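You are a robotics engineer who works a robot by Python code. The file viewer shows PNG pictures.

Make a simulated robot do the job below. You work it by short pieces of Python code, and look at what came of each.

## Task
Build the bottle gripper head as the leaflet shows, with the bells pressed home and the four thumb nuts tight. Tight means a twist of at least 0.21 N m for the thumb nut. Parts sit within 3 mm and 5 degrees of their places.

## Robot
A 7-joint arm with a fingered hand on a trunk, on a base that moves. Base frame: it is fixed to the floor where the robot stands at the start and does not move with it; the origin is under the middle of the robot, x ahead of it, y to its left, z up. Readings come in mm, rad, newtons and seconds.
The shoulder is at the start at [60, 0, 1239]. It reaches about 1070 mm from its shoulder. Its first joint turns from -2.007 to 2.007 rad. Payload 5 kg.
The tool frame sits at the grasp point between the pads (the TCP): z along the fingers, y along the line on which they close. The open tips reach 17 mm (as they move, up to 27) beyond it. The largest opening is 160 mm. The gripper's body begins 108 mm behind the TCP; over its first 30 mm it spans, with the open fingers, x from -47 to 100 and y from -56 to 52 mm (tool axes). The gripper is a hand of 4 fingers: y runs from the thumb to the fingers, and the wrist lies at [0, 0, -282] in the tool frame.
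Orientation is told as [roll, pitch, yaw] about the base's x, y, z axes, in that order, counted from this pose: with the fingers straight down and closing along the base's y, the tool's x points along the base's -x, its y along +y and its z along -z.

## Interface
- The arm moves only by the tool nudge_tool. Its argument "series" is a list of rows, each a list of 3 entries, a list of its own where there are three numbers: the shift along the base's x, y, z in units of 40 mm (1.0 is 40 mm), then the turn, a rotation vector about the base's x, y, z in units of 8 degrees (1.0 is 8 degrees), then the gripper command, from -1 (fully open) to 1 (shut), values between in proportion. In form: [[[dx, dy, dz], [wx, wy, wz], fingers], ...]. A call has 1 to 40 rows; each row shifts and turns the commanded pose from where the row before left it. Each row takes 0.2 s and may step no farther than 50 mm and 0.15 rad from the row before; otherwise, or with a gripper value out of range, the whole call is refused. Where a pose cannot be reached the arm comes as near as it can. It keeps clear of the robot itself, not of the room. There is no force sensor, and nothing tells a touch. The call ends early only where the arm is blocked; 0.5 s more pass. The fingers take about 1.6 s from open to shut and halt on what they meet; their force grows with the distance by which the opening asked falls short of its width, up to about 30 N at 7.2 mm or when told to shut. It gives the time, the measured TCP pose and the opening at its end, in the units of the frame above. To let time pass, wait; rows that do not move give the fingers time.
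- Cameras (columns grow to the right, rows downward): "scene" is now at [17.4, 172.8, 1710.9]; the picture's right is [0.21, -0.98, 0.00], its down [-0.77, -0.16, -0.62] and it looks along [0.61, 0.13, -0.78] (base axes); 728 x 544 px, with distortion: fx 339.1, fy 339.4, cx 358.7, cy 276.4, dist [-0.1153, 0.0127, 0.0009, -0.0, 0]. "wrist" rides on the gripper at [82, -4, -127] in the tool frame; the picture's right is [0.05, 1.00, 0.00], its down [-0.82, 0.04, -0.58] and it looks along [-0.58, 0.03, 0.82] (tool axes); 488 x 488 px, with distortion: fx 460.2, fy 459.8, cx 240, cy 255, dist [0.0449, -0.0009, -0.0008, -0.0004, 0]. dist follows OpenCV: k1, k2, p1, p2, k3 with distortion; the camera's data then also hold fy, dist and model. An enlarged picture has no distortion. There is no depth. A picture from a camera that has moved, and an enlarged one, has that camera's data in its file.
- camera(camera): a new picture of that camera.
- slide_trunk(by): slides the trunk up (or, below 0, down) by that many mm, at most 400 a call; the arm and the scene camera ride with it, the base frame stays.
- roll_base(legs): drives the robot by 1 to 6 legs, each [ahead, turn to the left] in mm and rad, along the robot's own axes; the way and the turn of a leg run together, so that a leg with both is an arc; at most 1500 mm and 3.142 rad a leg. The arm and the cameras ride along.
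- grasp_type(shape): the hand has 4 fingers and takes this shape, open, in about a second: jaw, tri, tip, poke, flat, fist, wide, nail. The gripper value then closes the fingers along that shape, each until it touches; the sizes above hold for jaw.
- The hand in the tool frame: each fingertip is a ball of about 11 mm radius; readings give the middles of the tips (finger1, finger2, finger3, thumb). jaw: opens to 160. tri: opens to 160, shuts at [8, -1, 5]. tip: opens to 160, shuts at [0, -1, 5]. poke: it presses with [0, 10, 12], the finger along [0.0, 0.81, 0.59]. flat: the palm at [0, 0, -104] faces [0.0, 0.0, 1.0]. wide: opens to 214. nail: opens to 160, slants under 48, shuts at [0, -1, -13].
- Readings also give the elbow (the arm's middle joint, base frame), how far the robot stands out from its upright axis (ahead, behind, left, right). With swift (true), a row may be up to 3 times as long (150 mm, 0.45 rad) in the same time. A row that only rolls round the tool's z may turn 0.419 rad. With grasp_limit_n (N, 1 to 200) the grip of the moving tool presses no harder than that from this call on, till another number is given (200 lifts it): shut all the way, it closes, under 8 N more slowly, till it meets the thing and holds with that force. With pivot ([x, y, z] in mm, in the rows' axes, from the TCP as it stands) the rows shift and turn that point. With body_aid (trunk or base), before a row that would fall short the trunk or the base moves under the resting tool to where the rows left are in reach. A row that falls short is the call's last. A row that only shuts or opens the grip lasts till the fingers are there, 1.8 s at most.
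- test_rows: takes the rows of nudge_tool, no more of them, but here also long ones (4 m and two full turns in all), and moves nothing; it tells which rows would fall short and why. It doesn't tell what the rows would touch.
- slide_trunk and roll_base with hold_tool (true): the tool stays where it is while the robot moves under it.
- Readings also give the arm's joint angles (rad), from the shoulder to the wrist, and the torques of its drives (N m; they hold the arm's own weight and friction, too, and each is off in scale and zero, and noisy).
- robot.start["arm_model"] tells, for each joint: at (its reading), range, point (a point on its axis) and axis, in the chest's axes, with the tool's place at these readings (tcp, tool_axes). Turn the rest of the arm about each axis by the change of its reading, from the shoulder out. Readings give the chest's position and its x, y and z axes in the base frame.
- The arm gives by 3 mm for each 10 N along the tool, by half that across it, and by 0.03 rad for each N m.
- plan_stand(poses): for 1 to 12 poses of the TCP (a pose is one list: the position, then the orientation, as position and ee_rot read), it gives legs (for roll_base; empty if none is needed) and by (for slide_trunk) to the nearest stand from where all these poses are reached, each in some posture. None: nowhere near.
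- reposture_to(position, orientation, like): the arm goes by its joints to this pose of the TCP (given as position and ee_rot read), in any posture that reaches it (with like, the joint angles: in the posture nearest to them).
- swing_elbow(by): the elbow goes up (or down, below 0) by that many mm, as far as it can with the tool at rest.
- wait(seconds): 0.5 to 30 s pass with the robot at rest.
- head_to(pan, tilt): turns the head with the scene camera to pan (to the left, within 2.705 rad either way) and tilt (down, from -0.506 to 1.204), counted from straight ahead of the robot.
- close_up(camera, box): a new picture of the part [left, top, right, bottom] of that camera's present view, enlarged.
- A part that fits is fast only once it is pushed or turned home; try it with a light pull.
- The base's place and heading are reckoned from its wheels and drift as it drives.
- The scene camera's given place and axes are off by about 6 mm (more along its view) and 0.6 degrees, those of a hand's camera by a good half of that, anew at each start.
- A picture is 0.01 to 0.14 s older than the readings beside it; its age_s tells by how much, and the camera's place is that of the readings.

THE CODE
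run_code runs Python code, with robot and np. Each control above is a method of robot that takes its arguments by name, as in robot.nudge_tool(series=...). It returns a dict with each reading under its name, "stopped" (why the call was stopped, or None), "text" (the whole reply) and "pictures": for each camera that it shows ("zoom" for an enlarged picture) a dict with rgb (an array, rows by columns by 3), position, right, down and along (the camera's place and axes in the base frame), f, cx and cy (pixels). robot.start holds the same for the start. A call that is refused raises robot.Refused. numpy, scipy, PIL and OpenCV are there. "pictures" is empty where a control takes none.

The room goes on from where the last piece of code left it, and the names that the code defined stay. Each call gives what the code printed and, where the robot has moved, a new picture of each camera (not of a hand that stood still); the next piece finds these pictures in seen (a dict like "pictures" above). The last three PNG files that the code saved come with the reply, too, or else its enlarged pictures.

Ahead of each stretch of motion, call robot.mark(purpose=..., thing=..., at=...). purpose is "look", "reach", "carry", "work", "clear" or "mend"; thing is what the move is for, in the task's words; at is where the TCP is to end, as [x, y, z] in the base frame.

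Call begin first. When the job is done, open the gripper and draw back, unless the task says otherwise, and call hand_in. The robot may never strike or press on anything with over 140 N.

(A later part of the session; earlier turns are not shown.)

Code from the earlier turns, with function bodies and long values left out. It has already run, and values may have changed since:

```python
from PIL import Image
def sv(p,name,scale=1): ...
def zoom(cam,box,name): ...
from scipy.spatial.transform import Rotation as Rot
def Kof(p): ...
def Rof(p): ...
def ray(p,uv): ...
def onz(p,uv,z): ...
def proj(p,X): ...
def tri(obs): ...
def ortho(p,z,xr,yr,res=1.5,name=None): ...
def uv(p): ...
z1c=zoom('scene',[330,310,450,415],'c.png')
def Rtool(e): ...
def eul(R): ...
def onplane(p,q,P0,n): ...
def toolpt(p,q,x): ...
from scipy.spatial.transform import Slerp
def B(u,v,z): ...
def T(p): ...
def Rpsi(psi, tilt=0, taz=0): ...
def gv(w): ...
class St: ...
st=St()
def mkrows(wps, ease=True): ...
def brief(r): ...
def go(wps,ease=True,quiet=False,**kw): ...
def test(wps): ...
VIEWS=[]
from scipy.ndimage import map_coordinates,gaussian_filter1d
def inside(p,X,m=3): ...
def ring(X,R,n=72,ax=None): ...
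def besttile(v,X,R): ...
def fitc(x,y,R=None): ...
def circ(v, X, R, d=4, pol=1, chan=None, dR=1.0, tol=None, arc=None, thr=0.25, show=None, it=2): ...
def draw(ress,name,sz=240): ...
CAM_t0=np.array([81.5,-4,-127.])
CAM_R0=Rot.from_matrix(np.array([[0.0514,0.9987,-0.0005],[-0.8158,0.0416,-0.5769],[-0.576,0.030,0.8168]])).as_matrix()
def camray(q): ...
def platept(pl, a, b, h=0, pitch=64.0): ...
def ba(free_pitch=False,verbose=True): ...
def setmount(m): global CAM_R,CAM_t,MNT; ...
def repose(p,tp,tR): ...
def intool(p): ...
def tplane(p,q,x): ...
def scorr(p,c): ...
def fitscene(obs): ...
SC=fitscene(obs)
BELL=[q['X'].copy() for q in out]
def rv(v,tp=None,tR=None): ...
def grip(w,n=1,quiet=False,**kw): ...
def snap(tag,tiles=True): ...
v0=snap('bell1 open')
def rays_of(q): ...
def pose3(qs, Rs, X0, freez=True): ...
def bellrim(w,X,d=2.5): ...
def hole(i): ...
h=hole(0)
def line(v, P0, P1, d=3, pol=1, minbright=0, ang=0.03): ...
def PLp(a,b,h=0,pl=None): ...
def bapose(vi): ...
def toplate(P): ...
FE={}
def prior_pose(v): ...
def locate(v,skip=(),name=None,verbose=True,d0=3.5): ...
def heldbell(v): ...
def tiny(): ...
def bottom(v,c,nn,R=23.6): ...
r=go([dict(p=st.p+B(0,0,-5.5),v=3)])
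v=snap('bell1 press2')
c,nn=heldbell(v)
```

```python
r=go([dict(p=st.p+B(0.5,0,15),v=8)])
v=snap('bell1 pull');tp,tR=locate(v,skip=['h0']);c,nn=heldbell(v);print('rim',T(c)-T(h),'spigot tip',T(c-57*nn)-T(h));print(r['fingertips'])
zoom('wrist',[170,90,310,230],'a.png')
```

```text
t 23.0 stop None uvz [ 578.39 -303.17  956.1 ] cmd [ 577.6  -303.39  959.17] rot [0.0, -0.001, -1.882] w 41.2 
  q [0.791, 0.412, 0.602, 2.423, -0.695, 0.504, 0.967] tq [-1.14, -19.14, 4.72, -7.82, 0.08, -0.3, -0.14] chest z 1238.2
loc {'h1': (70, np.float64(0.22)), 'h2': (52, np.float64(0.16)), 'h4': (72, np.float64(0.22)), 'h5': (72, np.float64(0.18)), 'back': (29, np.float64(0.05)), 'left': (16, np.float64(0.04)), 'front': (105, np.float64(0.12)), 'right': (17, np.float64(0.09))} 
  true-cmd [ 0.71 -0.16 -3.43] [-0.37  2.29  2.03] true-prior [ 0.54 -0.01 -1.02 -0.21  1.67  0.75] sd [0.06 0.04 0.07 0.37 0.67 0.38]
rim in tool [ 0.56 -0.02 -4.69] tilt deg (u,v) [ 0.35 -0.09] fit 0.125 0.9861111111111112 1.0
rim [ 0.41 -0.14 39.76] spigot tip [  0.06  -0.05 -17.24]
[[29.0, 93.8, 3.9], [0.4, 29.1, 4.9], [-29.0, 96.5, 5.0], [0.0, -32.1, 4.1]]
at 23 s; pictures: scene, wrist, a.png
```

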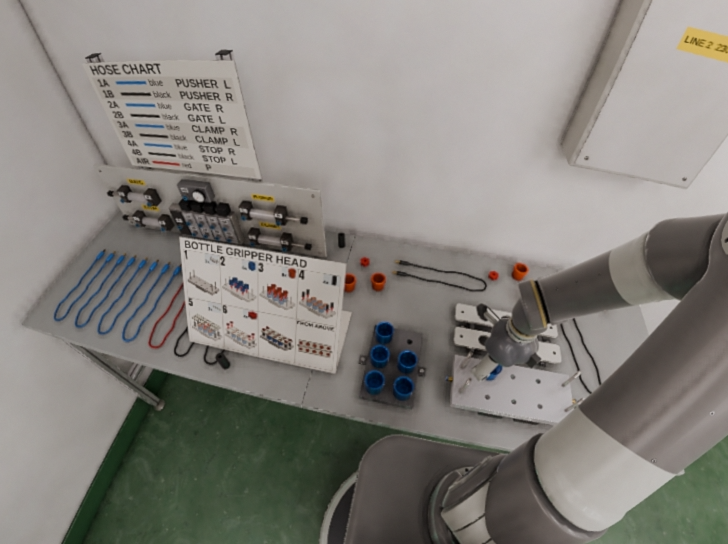

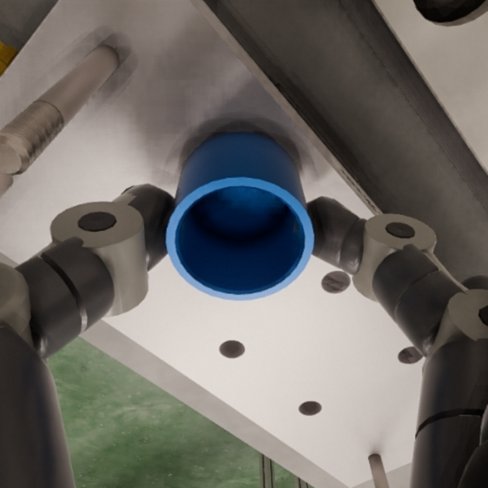

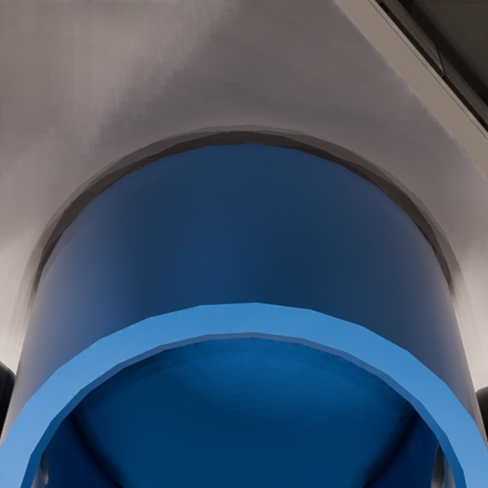

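```python
w=rv(v0);zc=scorr(z1c,SC)
print('tray corner',[T(x) if i==0 else x for i,x in enumerate(tri([(w['full'],(352.5,187.5)),(zc,(521,119.5))]))],'rim',T(tri([(w['full'],proj(w['full'],B(633.54,-102.11,934.12))),(zc,proj(zc,BELL[1]))])[0]))
robot.mark(purpose='clear',thing='bell 1',at=(st.p+[0,0,70]).tolist())
r=go([dict(p=st.p+[0,0,-3],w=62,v=3)],ease=False)
r=grip(62)
print(r['fingertips'])
tiny()
```

```text
tray corner [array([ 665.71, -131.42,  895.33]), [0.13, 0.13]] rim [ 633.61 -101.62  934.45]
t 24.2 stop None uvz [ 579.3  -302.28  954.8 ] cmd [ 577.6  -303.39  956.17] rot [0.0, 0.0, -1.882] w 60.7 
  q [0.785, 0.417, 0.597, 2.419, -0.698, 0.501, 0.972] tq [-0.22, -17.69, 4.0, -5.59, 0.02, -0.23, -0.16] chest z 1239.1
t 24.8 stop None uvz [ 579.07 -302.28  954.8 ] cmd [ 577.6  -303.39  956.17] rot [0.0, 0.0, -1.882] w 62.2 
  q [0.785, 0.415, 0.597, 2.421, -0.698, 0.501, 0.972] tq [-0.59, -16.95, 3.75, -5.79, -0.07, -0.11, -0.11] chest z 1239.1
  tips [-0.6, 41.2, 5.8] [-0.5, -43.4, 3.5]
[[30.3, 124.1, -13.9], [-0.6, 41.2, 5.8], [-29.7, 123.7, -13.7], [-0.5, -43.4, 3.5]]
at 25 s; pictures: scene, wrist, t.png
```

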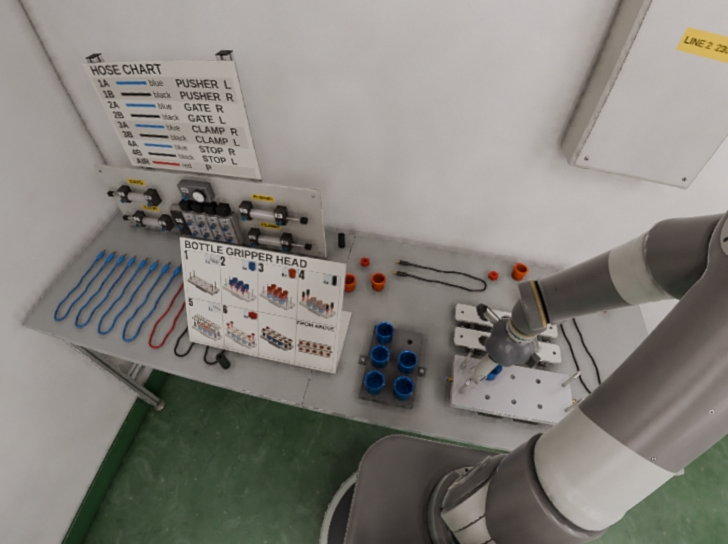

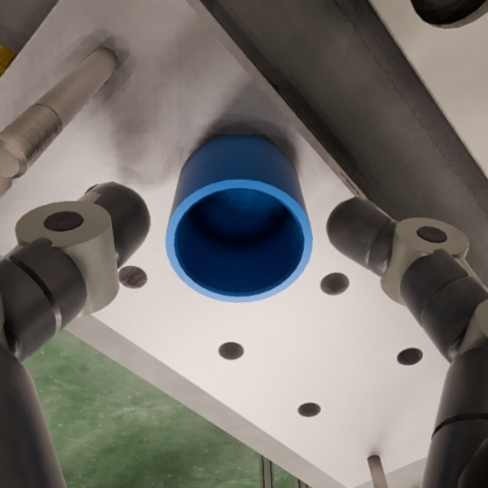

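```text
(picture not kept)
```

```python
FE.pop('h0');FE['b0']=('c',hole(0)+[0,0,39.65],23.6,-1,[-.5,0,1])
def reach_bell(i,psi,name):
    b=BELL[i].copy();b[2]=930.8;p0=st.p.copy();R=Rpsi(psi)
    robot.mark(purpose='reach',thing=name,at=b.tolist())
    up=np.r_[p0[:2],1045];ov=np.r_[b[:2],1040]
    Rm=Slerp([0,1],Rot.from_matrix([st.R,R]))
    r=go([dict(p=p0+[0,0,25],v=25),dict(p=up,b=30),dict(p=ov,R=R,w=64,b=45),dict(p=b+[0,0,25],v=36),dict(p=b,v=16)])
    v=snap(name+' open');w=rv(v);qo,qi=bellrim(w,b+[0,0,3.7],d=3.3);c,n,e=pose3([qo,qi],[23.6,20.7],qo['X']);t=st.R.T@(c-st.p);print('bell in tool',t,round(e,3));return v,t
v,t=reach_bell(3,-135,'bell 2')
sv(v['full'],'a.png',1.3)
print(proj(rv(v)['full'],hole(0)))
```

```text
t 27.7 stop None uvz [ 564.45 -100.8   930.6 ] cmd [ 563.08 -102.16  930.8 ] rot [0.0, -0.001, -1.882] w 63.8 
  q [0.201, 0.503, 0.595, 2.409, -0.866, 0.471, 1.721] tq [-0.93, -18.67, 4.19, -4.56, -0.14, -0.15, -0.03] chest z 1239.3
bell in tool [-1.06  0.17 -3.55] 0.069
[525.78 454.63]
at 28 s; pictures: scene, wrist, a.png
```

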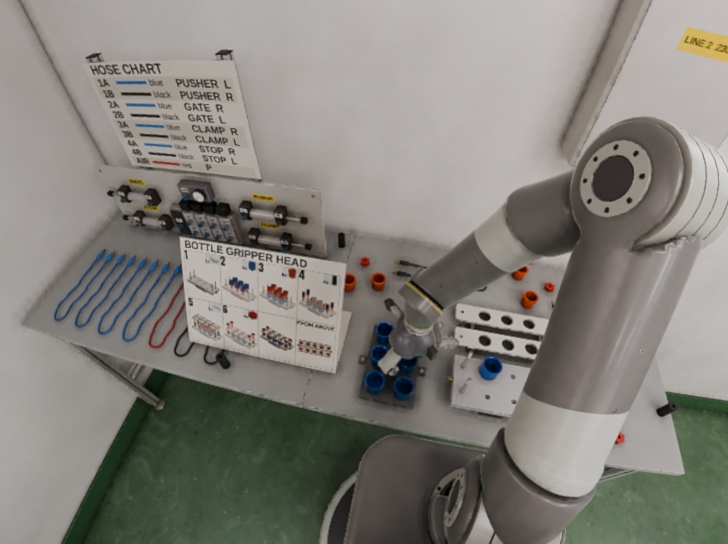

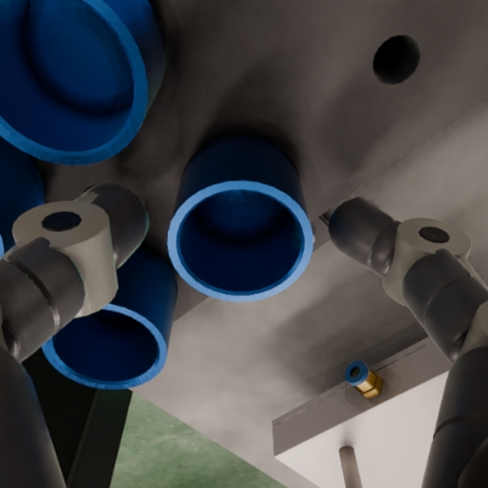

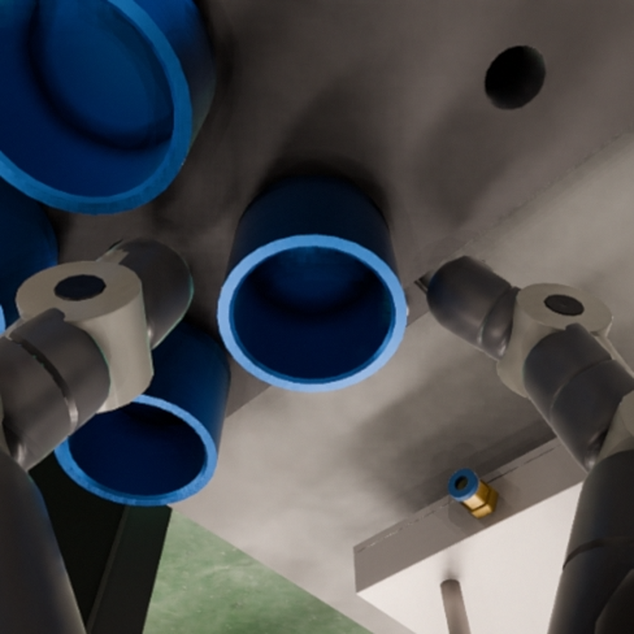

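```python
def carry_bell(hi,psi,name,t,wcmd=30):
    r=grip(wcmd);h=hole(hi);R=Rpsi(psi);p0=st.p.copy()
    robot.mark(purpose='carry',thing=name,at=(h+[0,0,36]).tolist())
    r=go([dict(p=p0+[0,0,26],v=16),dict(p=p0+[0,0,142],b=60),dict(p=h+[0,0,150],R=R,b=40),dict(p=h+[0,0,60]-R@[t[0],0.3,0],v=32)])
    print(r['fingertips'])
    v=snap(name+' hover');locate(v,skip=['h%d'%hi],name='a.png');c,nn=heldbell(v);print('rim',T(c)-T(h),'spigot tip',T(c-57*nn)-T(h));return v,c,nn
v,c,nn=carry_bell(1,-135,'bell 2',t)
```

```text
t 29.0 stop None uvz [ 564.67 -101.02  930.5 ] cmd [ 563.08 -102.16  930.8 ] rot [0.0, 0.0, -1.882] w 40.7 
  q [0.199, 0.501, 0.595, 2.409, -0.867, 0.469, 1.723] tq [-0.49, -18.35, 4.39, -5.14, -0.05, -0.04, -0.11] chest z 1239.3
  tips [-1.1, 29.8, 5.8] [0.6, -31.2, 2.9]
t 32.3 stop None uvz [ 581.57 -365.23  981.1 ] cmd [ 579.6  -366.03  980.67] rot [-0.002, 0.0, -1.882] w 40.2 
  q [0.962, 0.375, 0.614, 2.358, -0.593, 0.597, 0.658] tq [-0.9, -17.53, 4.0, -6.71, 0.1, -0.19, -0.06] chest z 1239.8
[[30.9, 93.9, 4.2], [-1.1, 29.8, 5.8], [-29.8, 95.3, 4.8], [0.6, -31.2, 2.9]]
loc {'h3': (72, np.float64(0.22)), 'h5': (72, np.float64(0.23)), 'bar3': (26, np.float64(0.08)), 'back': (45, np.float64(0.04)), 'front': (73, np.float64(0.13)), 'right': (37, np.float64(0.07))} 
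  true-cmd [ 1.97 -0.27  0.13] [1.08 1.16 2.16] true-prior [ 1.25 -0.35 -0.38  0.62 -0.25  1.17] sd [0.09 0.07 0.08 0.53 0.81 0.44]
rim in tool [-0.92  0.81 -4.07] tilt deg (u,v) [ 0.76 -0.58] fit 0.098 0.8333333333333334 1.0
rim [ 2.43 -0.54 64.2 ] spigot tip [1.67 0.04 7.21]
at 32 s; pictures: scene, wrist, a.png
```

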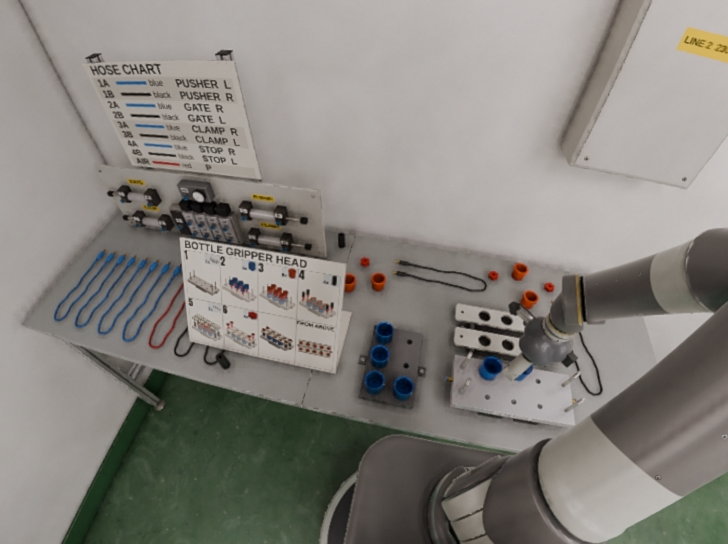

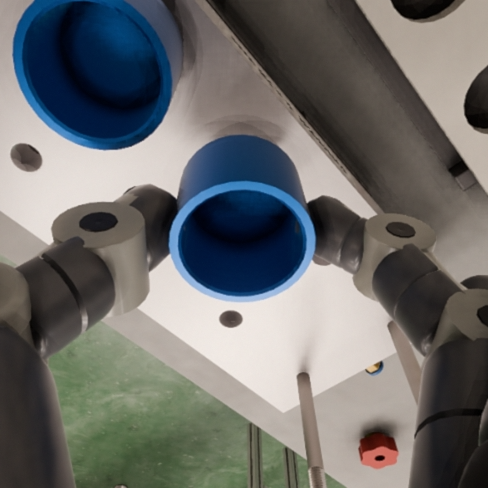

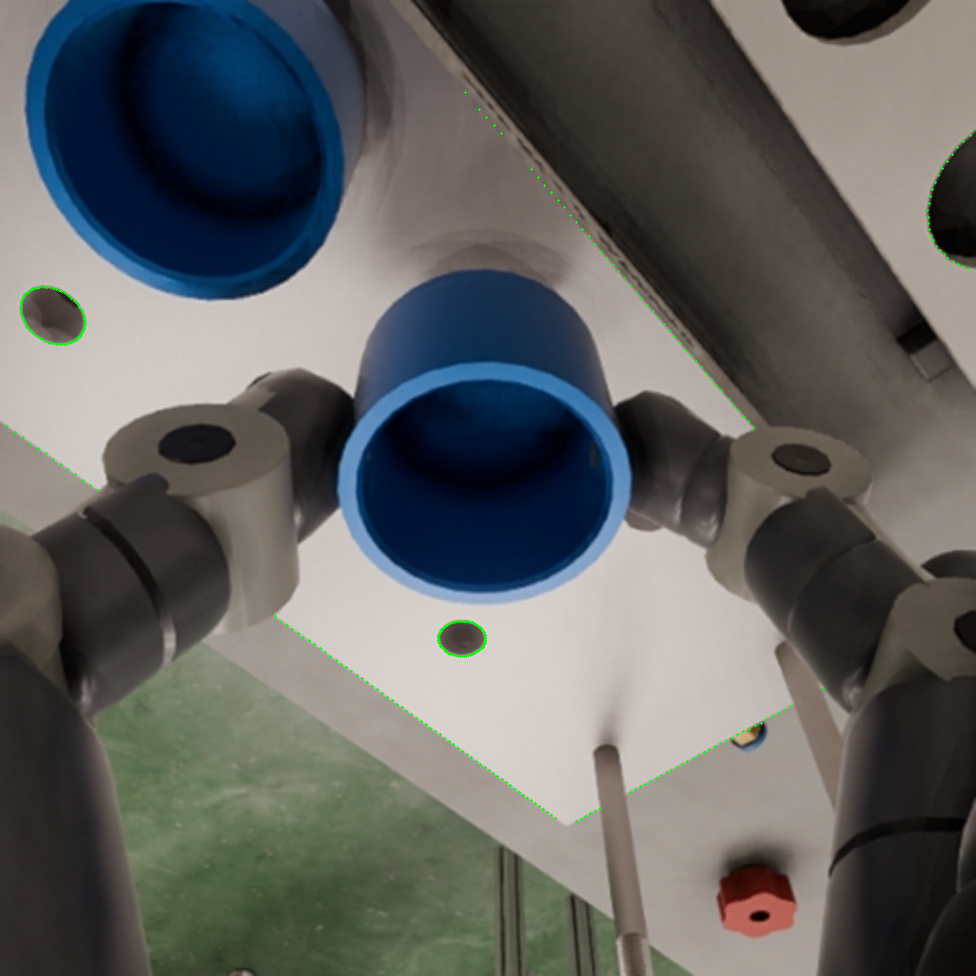

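```python
def seat_bell(hi,name,c,nn):
    h=hole(hi);e=h-(c-57*nn);e[2]=0;e2=h-c;e2[2]=0;dz=c[2]-h[2]-39.6;p0=st.p.copy()
    robot.mark(purpose='work',thing='press '+name+' home',at=(h+[0,0,33]).tolist())
    r=go([dict(p=p0+e+[0,0,-2],v=3),dict(p=p0+e+[0,0,-dz+8],v=6),dict(p=p0+e2+[0,0,-dz],v=5),dict(p=p0+e2+[0,0,-dz-10],v=4)],ease=False)
    v=snap(name+' press');locate(v,skip=['h%d'%hi],name='a.png');c,nn=heldbell(v);d=T(c)-T(h);print('rim',d)
    if abs(d[2]-39.6)>0.7 or np.hypot(*d[:2])>1.2: print('NOT HOME');return False
    r=go([dict(p=st.p+[0,0,14],v=8)])
    v=snap(name+' pull');locate(v,skip=['h%d'%hi],name='b.png');c,nn=heldbell(v);d=T(c)-T(h);print('rim',d)
    ok=abs(d[2]-39.7)<0.7
    if ok: FE.pop('h%d'%hi);FE['b%d'%hi]=('c',h+[0,0,39.65],20.7,1)
    return ok
FE['b0']=('c',hole(0)+[0,0,39.65],20.7,1)
ok=seat_bell(1,'bell 2',c,nn);print(ok)
```

```text
t 34.2 stop None uvz [ 579.2  -365.03  953.8 ] cmd [ 577.17 -365.49  946.07] rot [0.007, 0.003, -1.881] w 40.8 
  q [0.904, 0.44, 0.553, 2.37, -0.682, 0.513, 0.782] tq [-0.58, -9.11, 2.4, -0.6, 0.46, 0.01, -0.14] chest z 1239.9
loc {'h2': (67, np.float64(0.18)), 'h5': (71, np.float64(0.24)), 'back': (24, np.float64(0.02)), 'front': (73, np.float64(0.07)), 'right': (37, np.float64(0.06))} 
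  true-cmd [ 1.94 -0.36  8.21] [-1.28 -4.96  2.11] true-prior [ 0.92  0.16  3.   -1.23 -1.55  0.97] sd [0.08 0.12 0.18 0.86 0.94 0.64]
rim in tool [-0.93  0.99 -5.96] tilt deg (u,v) [-0.04 -0.17] fit 0.127 0.9930555555555556 1.0
rim [ 0.06 -0.19 39.58]
t 34.9 stop None uvz [ 578.93 -365.79  957.1 ] cmd [ 577.17 -365.49  960.07] rot [0.003, 0.002, -1.883] w 39.7 
  q [0.916, 0.428, 0.564, 2.374, -0.668, 0.522, 0.763] tq [-0.7, -19.57, 4.6, -5.22, 0.42, 0.47, -0.09] chest z 1238.9
loc {'h2': (68, np.float64(0.19)), 'h3': (45, np.float64(0.19)), 'h5': (72, np.float64(0.23)), 'back': (24, np.float64(0.06)), 'front': (74, np.float64(0.06)), 'right': (37, np.float64(0.06))} 
  true-cmd [ 1.75 -0.32 -2.93] [ 0.17 -4.07  2.2 ] true-prior [ 0.69  0.15 -0.78  0.26 -2.07  1.9 ] sd [0.07 0.07 0.11 0.66 0.8  0.51]
rim in tool [-1.    1.03 -3.62] tilt deg (u,v) [-0.11 -0.33] fit 0.13 0.9861111111111112 1.0
rim [-0.14 -0.25 40.09]
True
at 35 s; pictures: scene, wrist, a.png, b.png
```

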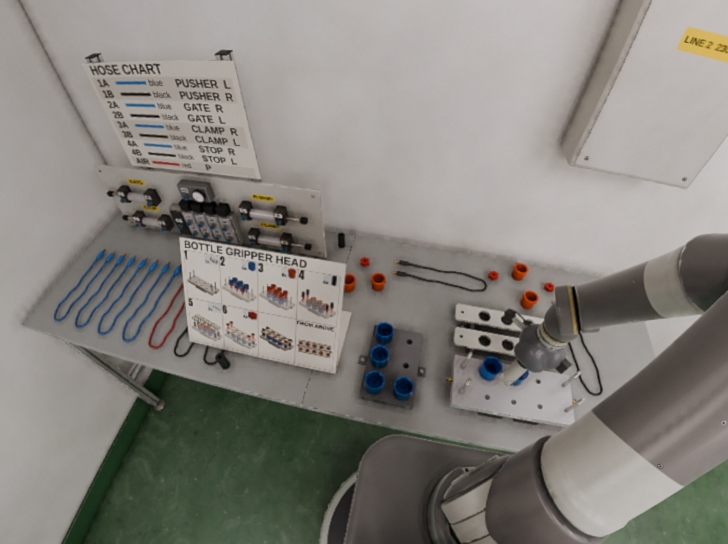

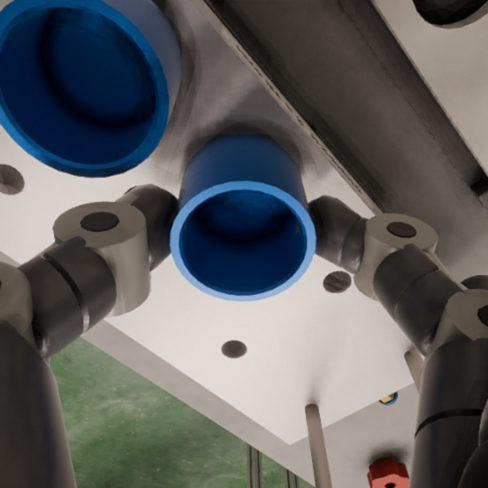

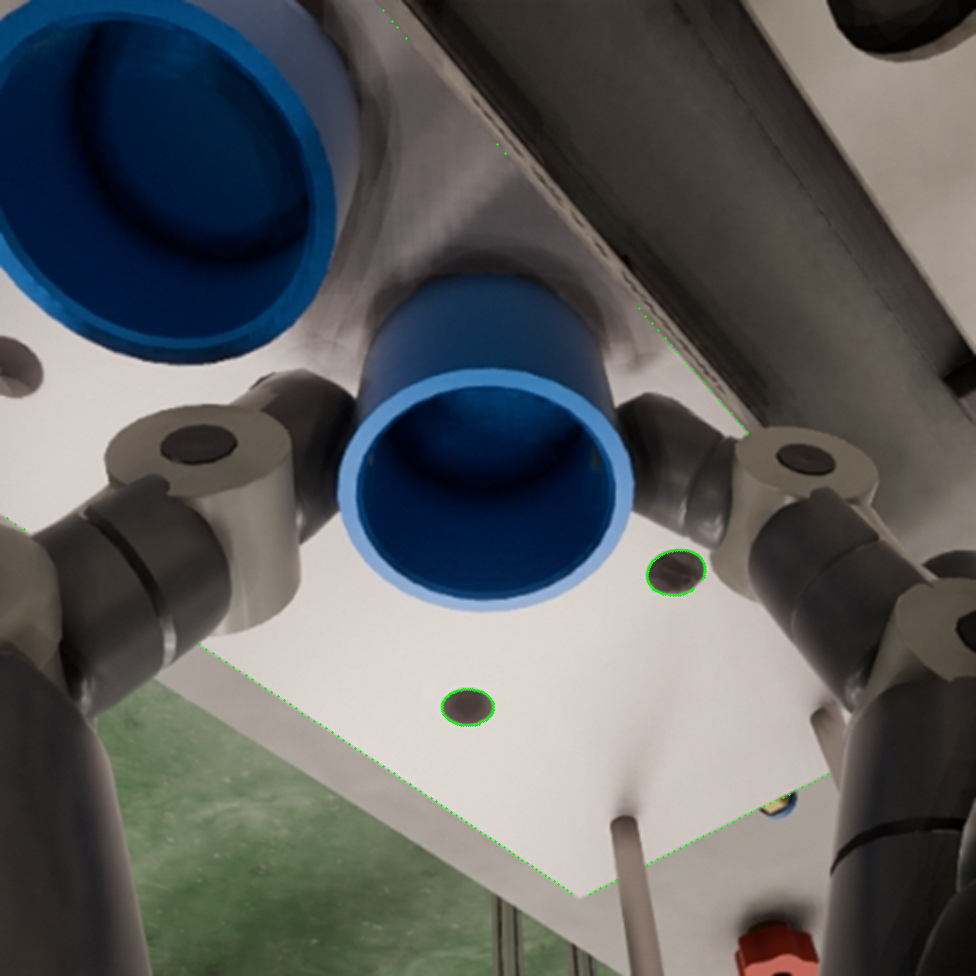

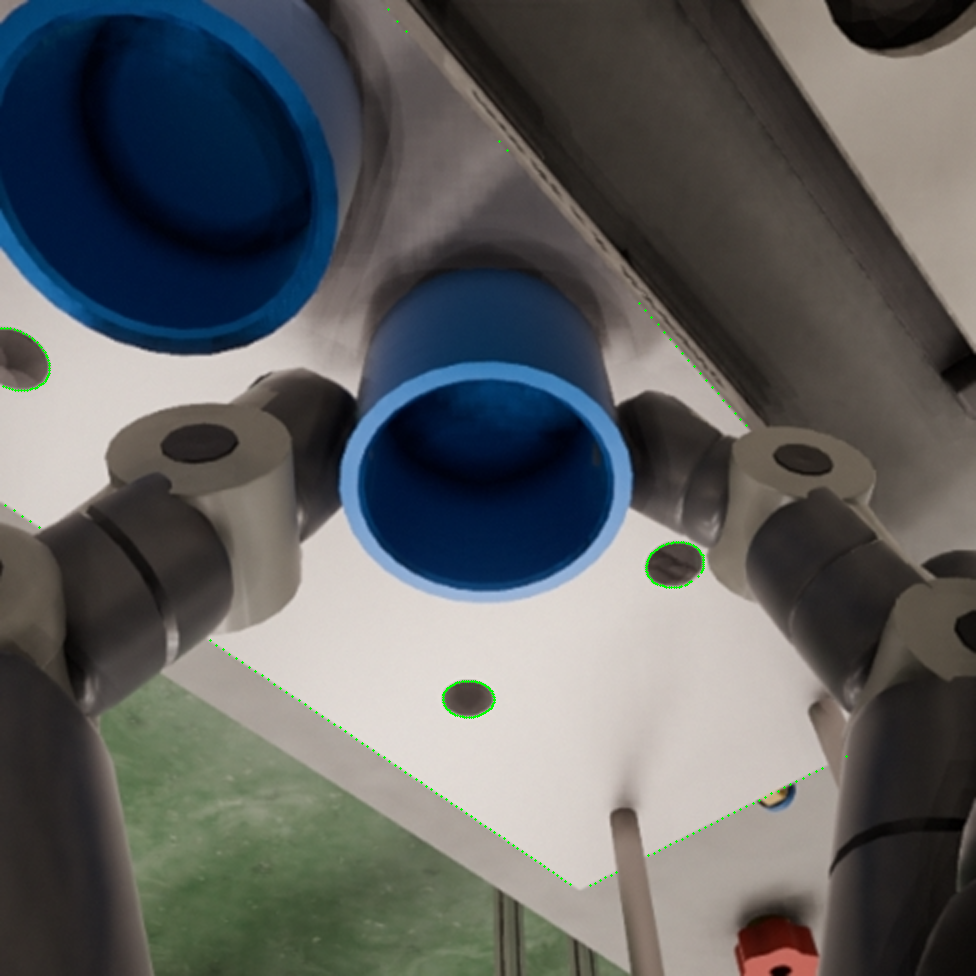

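```python
b=BELL[5].copy();b[2]=930.8
test([dict(p=st.p+[0,0,90]),dict(p=b+[0,0,110],R=Rpsi(-115)),dict(p=b)])
h=hole(3)
test([dict(p=st.p+[0,0,90]),dict(p=h+[0,0,150],R=Rpsi(-180)),dict(p=h+[0,0,100],R=Rpsi(-225)),dict(p=h+[0,0,26])])
b=BELL[4].copy();b[2]=930.8
test([dict(p=st.p+[0,0,90]),dict(p=b+[0,0,110],R=Rpsi(-135)),dict(p=b)]);tiny()
```

```text
13 rows
would fall short: row 11, 12 (row 11: joint 4 at its end (1 is at the shoulder); short by 40.0 mm and 0.0 rad; the last pose is in reach with the trunk moved by 50.0 mm; with body_aid the robot looks for a place from which the rows are in reach)
fingertips at the last pose, as now bent (base frame): [[579.0, 167.0, 927.0], [518.0, 135.0, 925.0], [584.0, 107.0, 926.0], [456.0, 132.0, 927.0]]
16 rows
would fall short: row 14, 15 (row 14: joint 4 at its end (1 is at the shoulder); short by 18.0 mm and 0.105 rad; the last pose is in reach with the trunk moved by -100.0 mm; with body_aid the robot looks for a place from which the rows are in reach)
fingertips at the last pose, as now bent (base frame): [[596.0, -135.0, 942.0], [587.0, -65.0, 940.0], [538.0, -118.0, 941.0], [606.0, -6.0, 942.0]]
14 rows
every row is in reach
fingertips at the last pose, as now bent (base frame): [[553.0, 195.0, 927.0], [484.0, 185.0, 925.0], [536.0, 137.0, 926.0], [425.0, 205.0, 927.0]]
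at 35 s; pictures: scene, wrist, t.png
```

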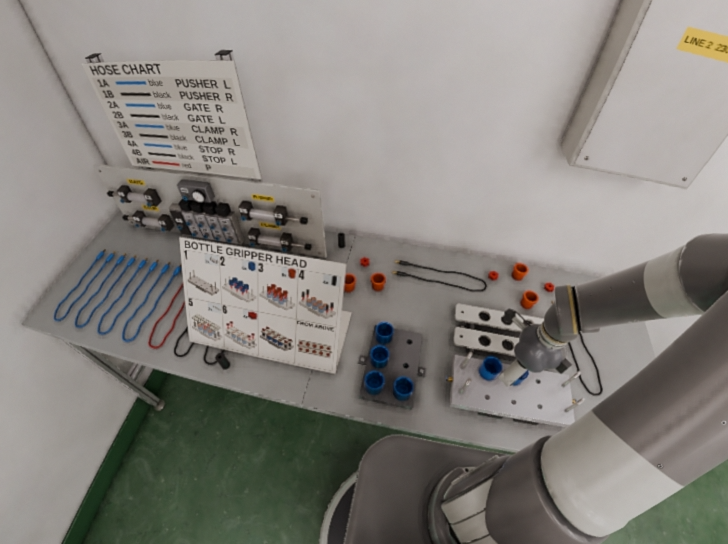

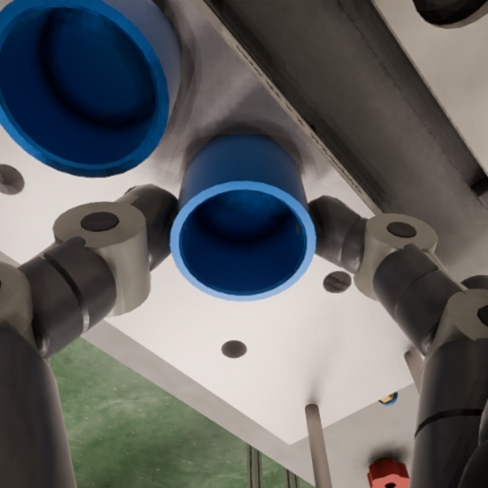

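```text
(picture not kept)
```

```python
def release(name,w=62,dz=-3):
    robot.mark(purpose='clear',thing=name,at=(st.p+[0,0,80]).tolist())
    r=robot.nudge_tool(series=[[[0,0,dz/40],[0,0,0],gv(w)]]+[[[0,0,0],[0,0,0],gv(w)]]);st.p=st.p+[0,0,dz];st.w=w;st.r=r;print('released',r['grip_width'],r['time_s'])
release('bell 2')
b=BELL[5].copy();b[2]=930.8;p0=st.p.copy()
robot.mark(purpose='reach',thing='bell 3',at=b.tolist())
r=go([dict(p=p0+[0,0,25],v=25),dict(p=np.r_[p0[:2],1060],b=35),dict(p=b+[0,0,160],R=Rpsi(-115),w=64)])
r=robot.slide_trunk(by=-130);st.p=st.p+[0,0,-130];st.r=r;brief(r)
v=snap('bell3 hover');w=rv(v);qo,qi=bellrim(w,b+[0,0,3.7],d=3.3);c,n,e=pose3([qo,qi],[23.6,20.7],qo['X']);t=st.R.T@(c-st.p);print('bell in tool',t,round(e,3));tiny()
```

```text
released 52.2 35.8
t 38.7 stop None uvz [ 492.92 -102.5  1091.7 ] cmd [ 493.14 -102.98 1090.8 ] rot [0.003, -0.002, -1.532] w 62.8 
  q [0.639, -0.283, 0.991, 2.513, 0.072, 0.948, 0.307] tq [-0.04, -1.32, -3.31, -9.76, -0.03, -0.25, -0.12] chest z 1240.3
t 40.8 stop None uvz [ 495.49 -104.94  961.8 ] cmd [ 493.14 -102.98  960.8 ] rot [-0.002, 0.001, -1.533] w 62.8 
  q [0.637, -0.272, 0.988, 2.513, 0.068, 0.941, 0.312] tq [-0.3, -1.64, -2.64, -8.98, -0.18, -0.2, -0.08] chest z 1110.9
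bell in tool [ 0.54 -0.3  28.22] 0.051
at 41 s; pictures: scene, wrist, t.png
```

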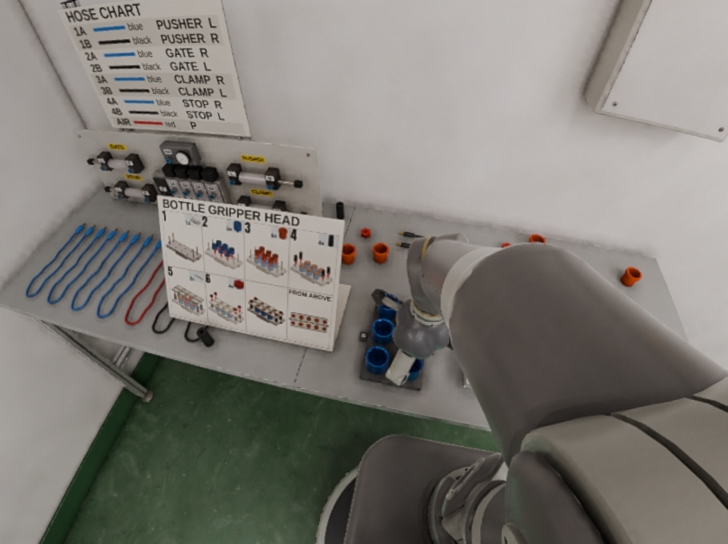

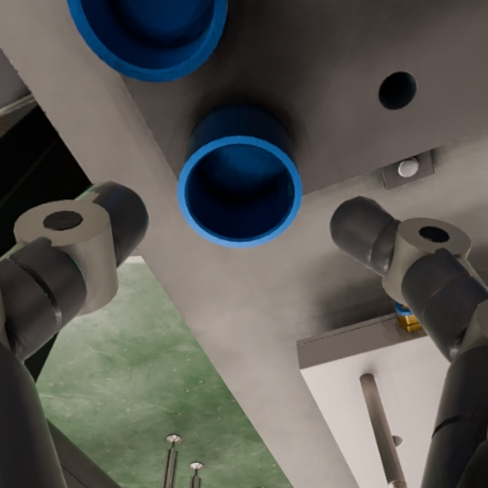

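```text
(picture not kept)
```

```python
r=go([dict(p=st.p+st.R@[t[0],t[1]-0.2,31.6],v=14)])
v=snap('bell3 open');w=rv(v);qo,qi=bellrim(w,st.p+[0,0,3.7],d=3.3);c,n,e=pose3([qo,qi],[23.6,20.7],qo['X']);t=st.R.T@(c-st.p);print('bell in tool',t,round(e,3))
if abs(t[0])<2 and abs(t[1])<2.5: v,c,nn=carry_bell(2,-135,'bell 3',t)
```

```text
t 41.8 stop None uvz [ 492.78 -102.99  929.6 ] cmd [ 492.91 -102.28  929.2 ] rot [-0.002, -0.001, -1.533] w 62.8 
  q [0.658, -0.136, 1.059, 2.546, -0.007, 0.78, 0.494] tq [-0.95, -3.61, -1.7, -8.26, 0.03, -0.09, -0.12] chest z 1108.4
bell in tool [ 0.77  1.21 -5.16] 0.075
t 43.1 stop None uvz [ 492.87 -103.04  929.4 ] cmd [ 492.91 -102.28  929.2 ] rot [-0.002, 0.001, -1.533] w 41.0 
  q [0.656, -0.138, 1.059, 2.548, -0.005, 0.78, 0.494] tq [-0.46, -3.64, -1.4, -8.6, -0.08, -0.05, -0.11] chest z 1108.3
  tips [0.1, 30.3, 6.7] [0.7, -31.9, 3.2]
t 46.7 stop None uvz [ 499.51 -120.36 1057.7 ] cmd [ 579.07 -431.32  980.67] rot [-0.002, 0.004, -1.545] w 41.0 
  q [-0.286, -0.314, 0.073, 2.372, -0.323, 1.276, 0.45] tq [-0.5, -7.05, -0.16, -11.25, 0.0, -0.17, -0.13] chest z 1108.7
[[30.0, 94.6, 4.9], [0.1, 30.3, 6.7], [-29.5, 95.2, 4.4], [0.7, -31.9, 3.2]]
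loc {} 
  true-cmd [-53.28 207.25  51.46] [  2.02   1.2  169.56] true-prior [0. 0. 0. 0. 0. 0.] sd [1.  1.  1.  2.5 2.5 2.5]
rim in tool [ 0.8   0.06 -6.41] tilt deg (u,v) [ 0.36 -0.37] fit 0.074 0.9791666666666666 1.0
rim [-53.52 207.52 117.88] spigot tip [-53.88 207.89  60.88]
at 47 s; pictures: scene, wrist, a.png
```

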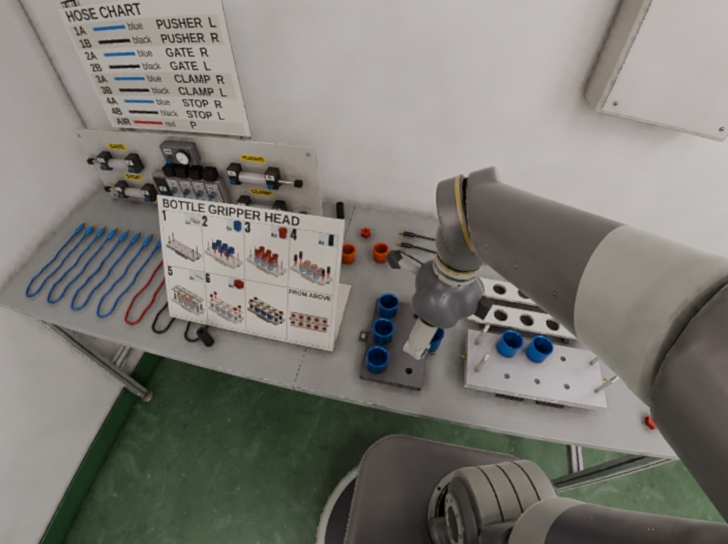

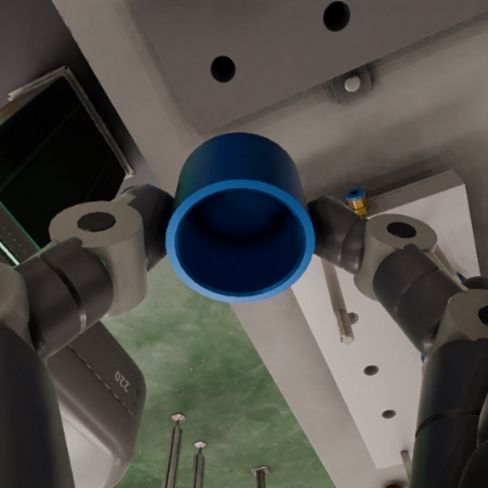

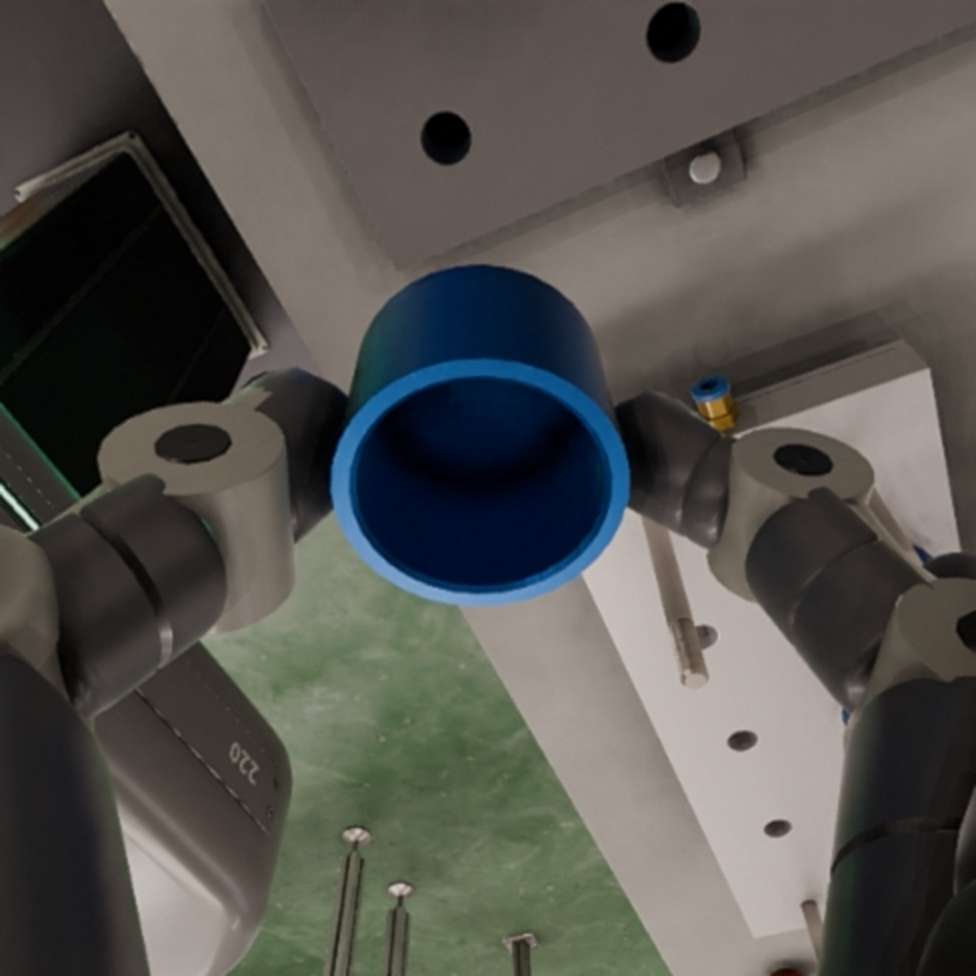

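```python
print(st.r['text']);print(st.r.keys())
g=v['full'];gR=Rof(g).T@CAM_R0;gp=g['position']-gR@CAM_t0
st.p=(np.array(st.r['position'])+gp)/2;st.R=Rot.from_matrix([gR,Rtool(st.r['ee_rot'])]).mean().as_matrix();print(T(st.p),eul(st.R))
h=hole(2);R=Rpsi(-135)
test([dict(p=B(585,-170,1068),R=Rpsi(-120),b=40),dict(p=h+[0,0,148],R=R,b=40),dict(p=h+[0,0,62]-R@[0.8,0.1,0],v=32)]);tiny()
```

```text
time_s: 46.7
position: [499.5, 120.4, 1057.7]
ee_rot: [-0.002, 0.004, -1.545]
grip_width: 41.0
shape: tip
fingertips: [[30.0, 94.6, 4.9], [0.1, 30.3, 6.7], [-29.5, 95.2, 4.4], [0.7, -31.9, 3.2]]
joint angles: [-0.286, -0.314, 0.073, 2.372, -0.323, 1.276, 0.45]
joint torques: [-0.5, -7.05, -0.16, -11.25, 0.0, -0.17, -0.13]
elbow: [256.8, -153.1, 1490.9]
out of reach, approached as far as the arm can: row 5 (row 5: joint 2 at its end (1 is at the shoulder); short by 6.0 mm and 0.0 rad)
joints allow a turn about the tool's z of: [2.618, -3.491]
trunk travel left (down, up): [-718.0, 272.0]
robot x, y, heading: [262.3, -123.6, 0.489]
stands out: [439.0, 302.0, 345.0, 345.0]
chest position: [262.5, -124.8, 1108.7]
chest axes: [[0.8826, 0.4702, -0.0002], [-0.4702, 0.8826, -0.0002], [0.0001, 0.0003, 1.0]]
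head pan, tilt: [0.208, 0.902]
dict_keys(['stopped', 'text', 'time_s', 'position', 'ee_rot', 'grip_width', 'shape', 'fingertips', 'joint angles', 'joint torques', 'elbow', 'out of reach, approached as far as the arm can', "joints allow a turn about the tool's z of", 'trunk travel left (down, up)', 'robot x, y, heading', 'stands out', 'chest position', 'chest axes', 'head pan, tilt', 'pictures'])
[ 499.16 -120.44 1057.86] [-0.    0.   -1.54]
12 rows
every row is in reach
fingertips at the last pose, as now bent (base frame): [[811.0, -120.0, 977.0], [740.0, -129.0, 976.0], [793.0, -178.0, 978.0], [681.0, -110.0, 979.0]]
at 47 s; pictures: scene, wrist, t.png
```

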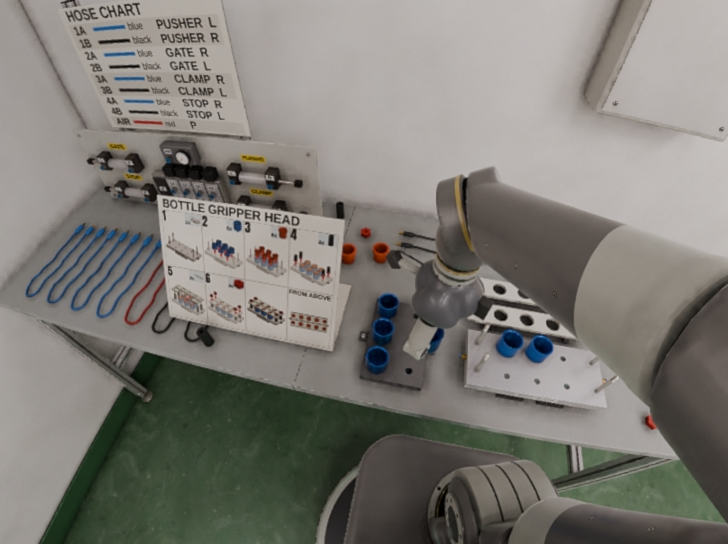

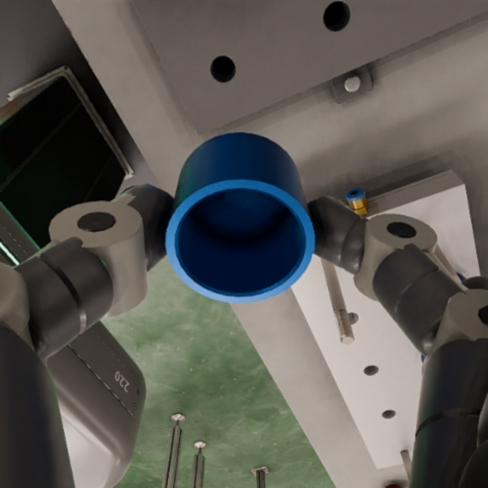

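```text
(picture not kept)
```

```python
class Short(Exception): pass
def resync():
    p=robot.camera(camera='wrist')['pictures']['wrist'];gR=Rof(p).T@CAM_R0;gp=p['position']-gR@CAM_t0
    st.p=(np.array(st.r['position'])+gp)/2;st.R=Rot.from_matrix([gR,Rtool(st.r['ee_rot'])]).mean().as_matrix()
def go(wps,ease=True,quiet=False,check=True,**kw):
    rows,pp,RR,ww=mkrows(wps,ease)
    for k in range(0,len(rows),40):
        if check and 'body_aid' not in kw:
            t=robot.test_rows(series=rows[k:k+40])
            if 'every row is in reach' not in t['text']: raise Short('not run: '+t['text'])
        r=robot.nudge_tool(series=rows[k:k+40],**kw);st.r=r
        if r['stopped'] or 'out of reach' in r['text']:
            resync();st.w=ww[-1];raise Short(r['text'])
        j=min(k+40,len(rows));st.p=pp[j];st.R=RR[j].as_matrix();st.w=ww[j]
    st.log.append(dict(p=st.p.copy(),R=st.R.copy(),w=st.w,r={k:v for k,v in r.items() if k!='pictures'}))
    if not quiet: brief(r)
    return r
def hoverbell(hi,name):
    h=hole(hi);v=snap(name+' hover');locate(v,skip=['h%d'%hi],name='a.png');c,nn=heldbell(v);print('rim',T(c)-T(h),'spigot tip',T(c-57*nn)-T(h));return v,c,nn
r=go([dict(p=B(585,-170,1068),R=Rpsi(-120),b=40),dict(p=h+[0,0,148],R=R,b=40),dict(p=h+[0,0,60]-R@[0.8,0.1,0],v=32)])
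v,c,nn=hoverbell(2,'bell 3')
```

```text
t 49.6 stop None uvz [ 576.56 -432.09  980.2 ] cmd [ 579.19 -431.48  980.67] rot [-0.002, -0.008, -1.882] w 40.9 
  q [0.141, 0.101, -0.421, 2.197, -0.222, 1.0, -0.056] tq [-0.66, -14.46, -0.31, -9.82, 0.1, -0.22, -0.12] chest z 1108.8
loc {'h4': (72, np.float64(0.21)), 'back': (37, np.float64(0.02)), 'front': (40, np.float64(0.13)), 'right': (36, np.float64(0.09)), 'b1': (44, np.float64(0.13))} 
  true-cmd [-0.6   0.26 -0.68] [-10.23   4.45   2.98] true-prior [ 0.44  0.57  0.05 -6.56  1.81  2.44] sd [0.07 0.08 0.12 1.04 0.78 0.67]
rim in tool [ 1.02  0.19 -6.34] tilt deg (u,v) [0.85 0.04] fit 0.129 0.9444444444444444 1.0
rim [-0.32  0.4  65.65] spigot tip [-1.16  0.36  8.65]
at 50 s; pictures: scene, wrist, a.png
```

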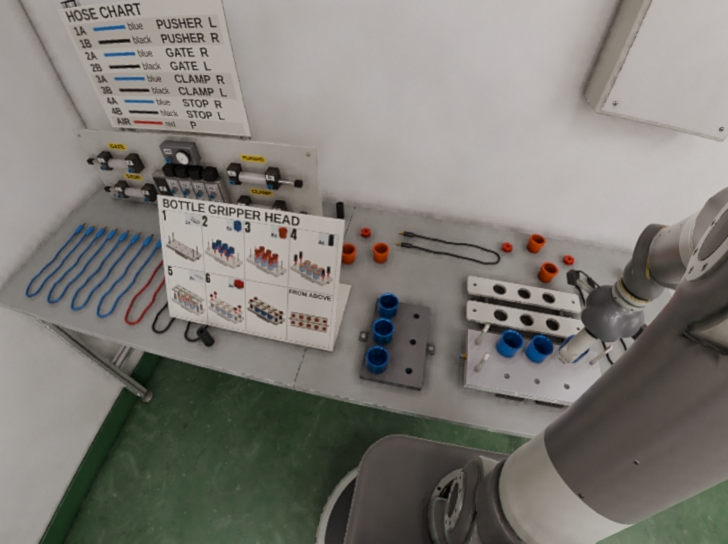

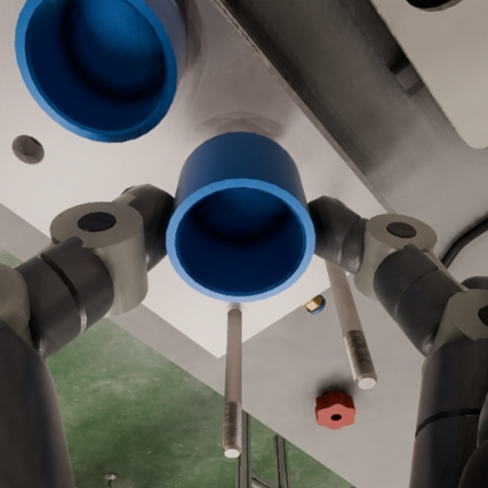

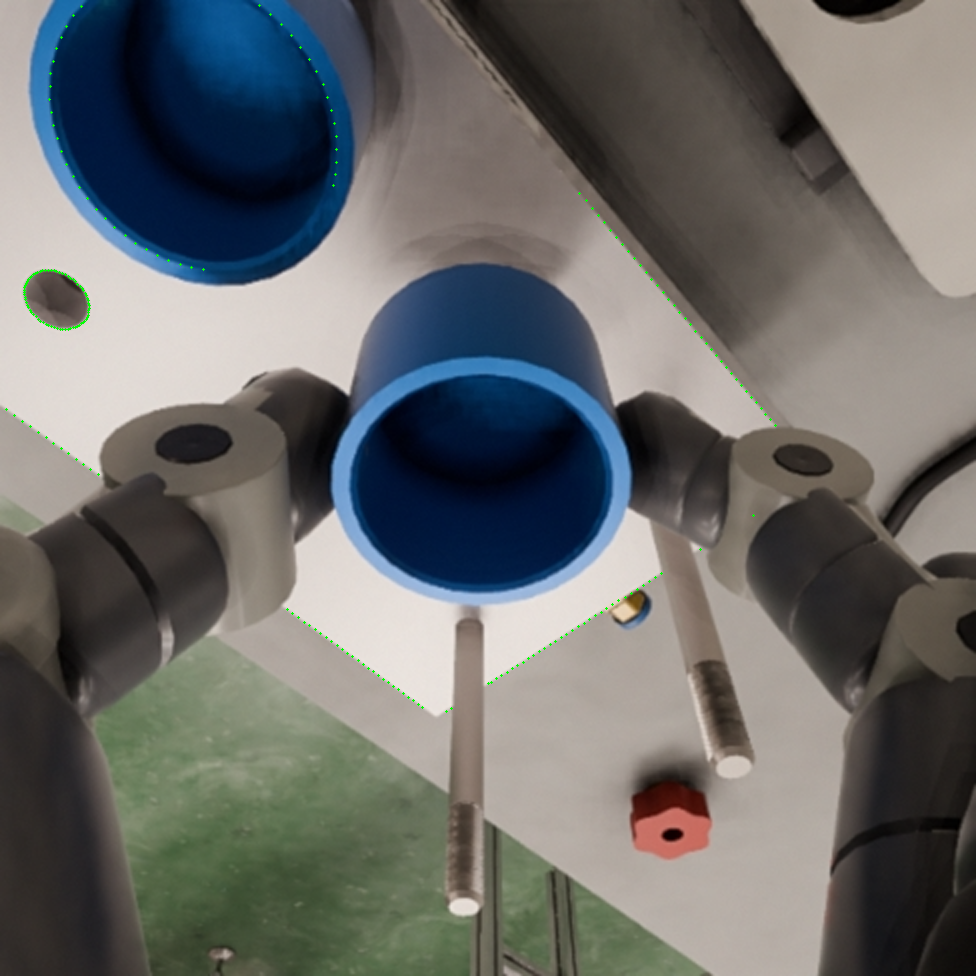

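```python
def seat_bell(hi,name,c,nn,Rn=None):
    h=hole(hi);R=st.R
    if Rn is not None:
        tp,tR=VIEWS[-1]['true'];dR=Rn@st.R.T;c=tp+dR@(c-tp);nn=dR@nn;R=Rn
    e=h-(c-57*nn);e[2]=0;e2=h-c;e2[2]=0;dz=c[2]-h[2]-39.6;p0=st.p.copy()
    robot.mark(purpose='work',thing='press '+name+' home',at=(h+[0,0,33]).tolist())
    r=go([dict(p=p0+e+[0,0,-2],R=R,v=3),dict(p=p0+e+[0,0,-dz+8],v=6),dict(p=p0+e2+[0,0,-dz],v=5),dict(p=p0+e2+[0,0,-dz-10],v=4)],ease=False)
    v=snap(name+' press');locate(v,skip=['h%d'%hi]);c,nn=heldbell(v);d=T(c)-T(h);print('rim',d)
    if abs(d[2]-39.6)>0.7 or np.hypot(*d[:2])>1.2: print('NOT HOME');return False
    r=go([dict(p=st.p+[0,0,14],v=8)])
    v=snap(name+' pull');locate(v,skip=['h%d'%hi],name='b.png');c,nn=heldbell(v);d=T(c)-T(h);print('rim',d)
    ok=abs(d[2]-39.7)<0.7
    if ok: FE.pop('h%d'%hi);FE['b%d'%hi]=('c',h+[0,0,39.65],20.7,1)
    return ok
st.R=Rot.from_rotvec([-0.008,0.004,0]).as_matrix()@st.R
ok=seat_bell(2,'bell 3',c,nn,Rn=Rpsi(-135));print(ok)
```

```text
t 51.4 stop None uvz [ 578.73 -430.5   952.3 ] cmd [ 579.56 -431.85  944.61] rot [0.004, 0.002, -1.882] w 41.9 
  q [0.155, 0.154, -0.415, 2.227, -0.15, 0.901, -0.066] tq [-1.65, -8.66, 1.58, -4.43, 0.86, -0.59, -0.01] chest z 1109.8
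loc {'back': (20, np.float64(0.03)), 'front': (40, np.float64(0.07)), 'right': (36, np.float64(0.05)), 'b1': (37, np.float64(0.11))} 
  true-cmd [-0.24  0.41  8.01] [-4.22 -4.71  3.08] true-prior [ 0.17  0.03  2.88 -3.53 -1.94  2.08] sd [0.06 0.07 0.14 1.09 0.88 0.77]
rim in tool [ 0.72  0.02 -7.73] tilt deg (u,v) [0.09 0.11] fit 0.124 1.0 1.0
rim [ 0.    0.09 39.68]
t 52.1 stop None uvz [ 579.39 -431.4   955.4 ] cmd [ 579.56 -431.85  958.61] rot [0.002, -0.002, -1.88] w 41.0 
  q [0.154, 0.145, -0.417, 2.225, -0.161, 0.915, -0.063] tq [-1.26, -18.78, -0.04, -11.49, 0.54, -0.28, -0.04] chest z 1108.7
loc {'back': (22, np.float64(0.04)), 'front': (40, np.float64(0.07)), 'right': (35, np.float64(0.04)), 'b1': (38, np.float64(0.13))} 
  true-cmd [ 0.11  0.35 -3.96] [-4.3  -0.99  3.22] true-prior [ 0.42  0.31 -1.77 -2.92 -0.79  1.84] sd [0.06 0.07 0.13 1.07 0.9  0.78]
rim in tool [ 0.99 -0.03 -6.1 ] tilt deg (u,v) [0.47 0.21] fit 0.123 0.9722222222222222 1.0
rim [ 0.52  0.24 40.08]
True
at 52 s; pictures: scene, wrist, b.png
```

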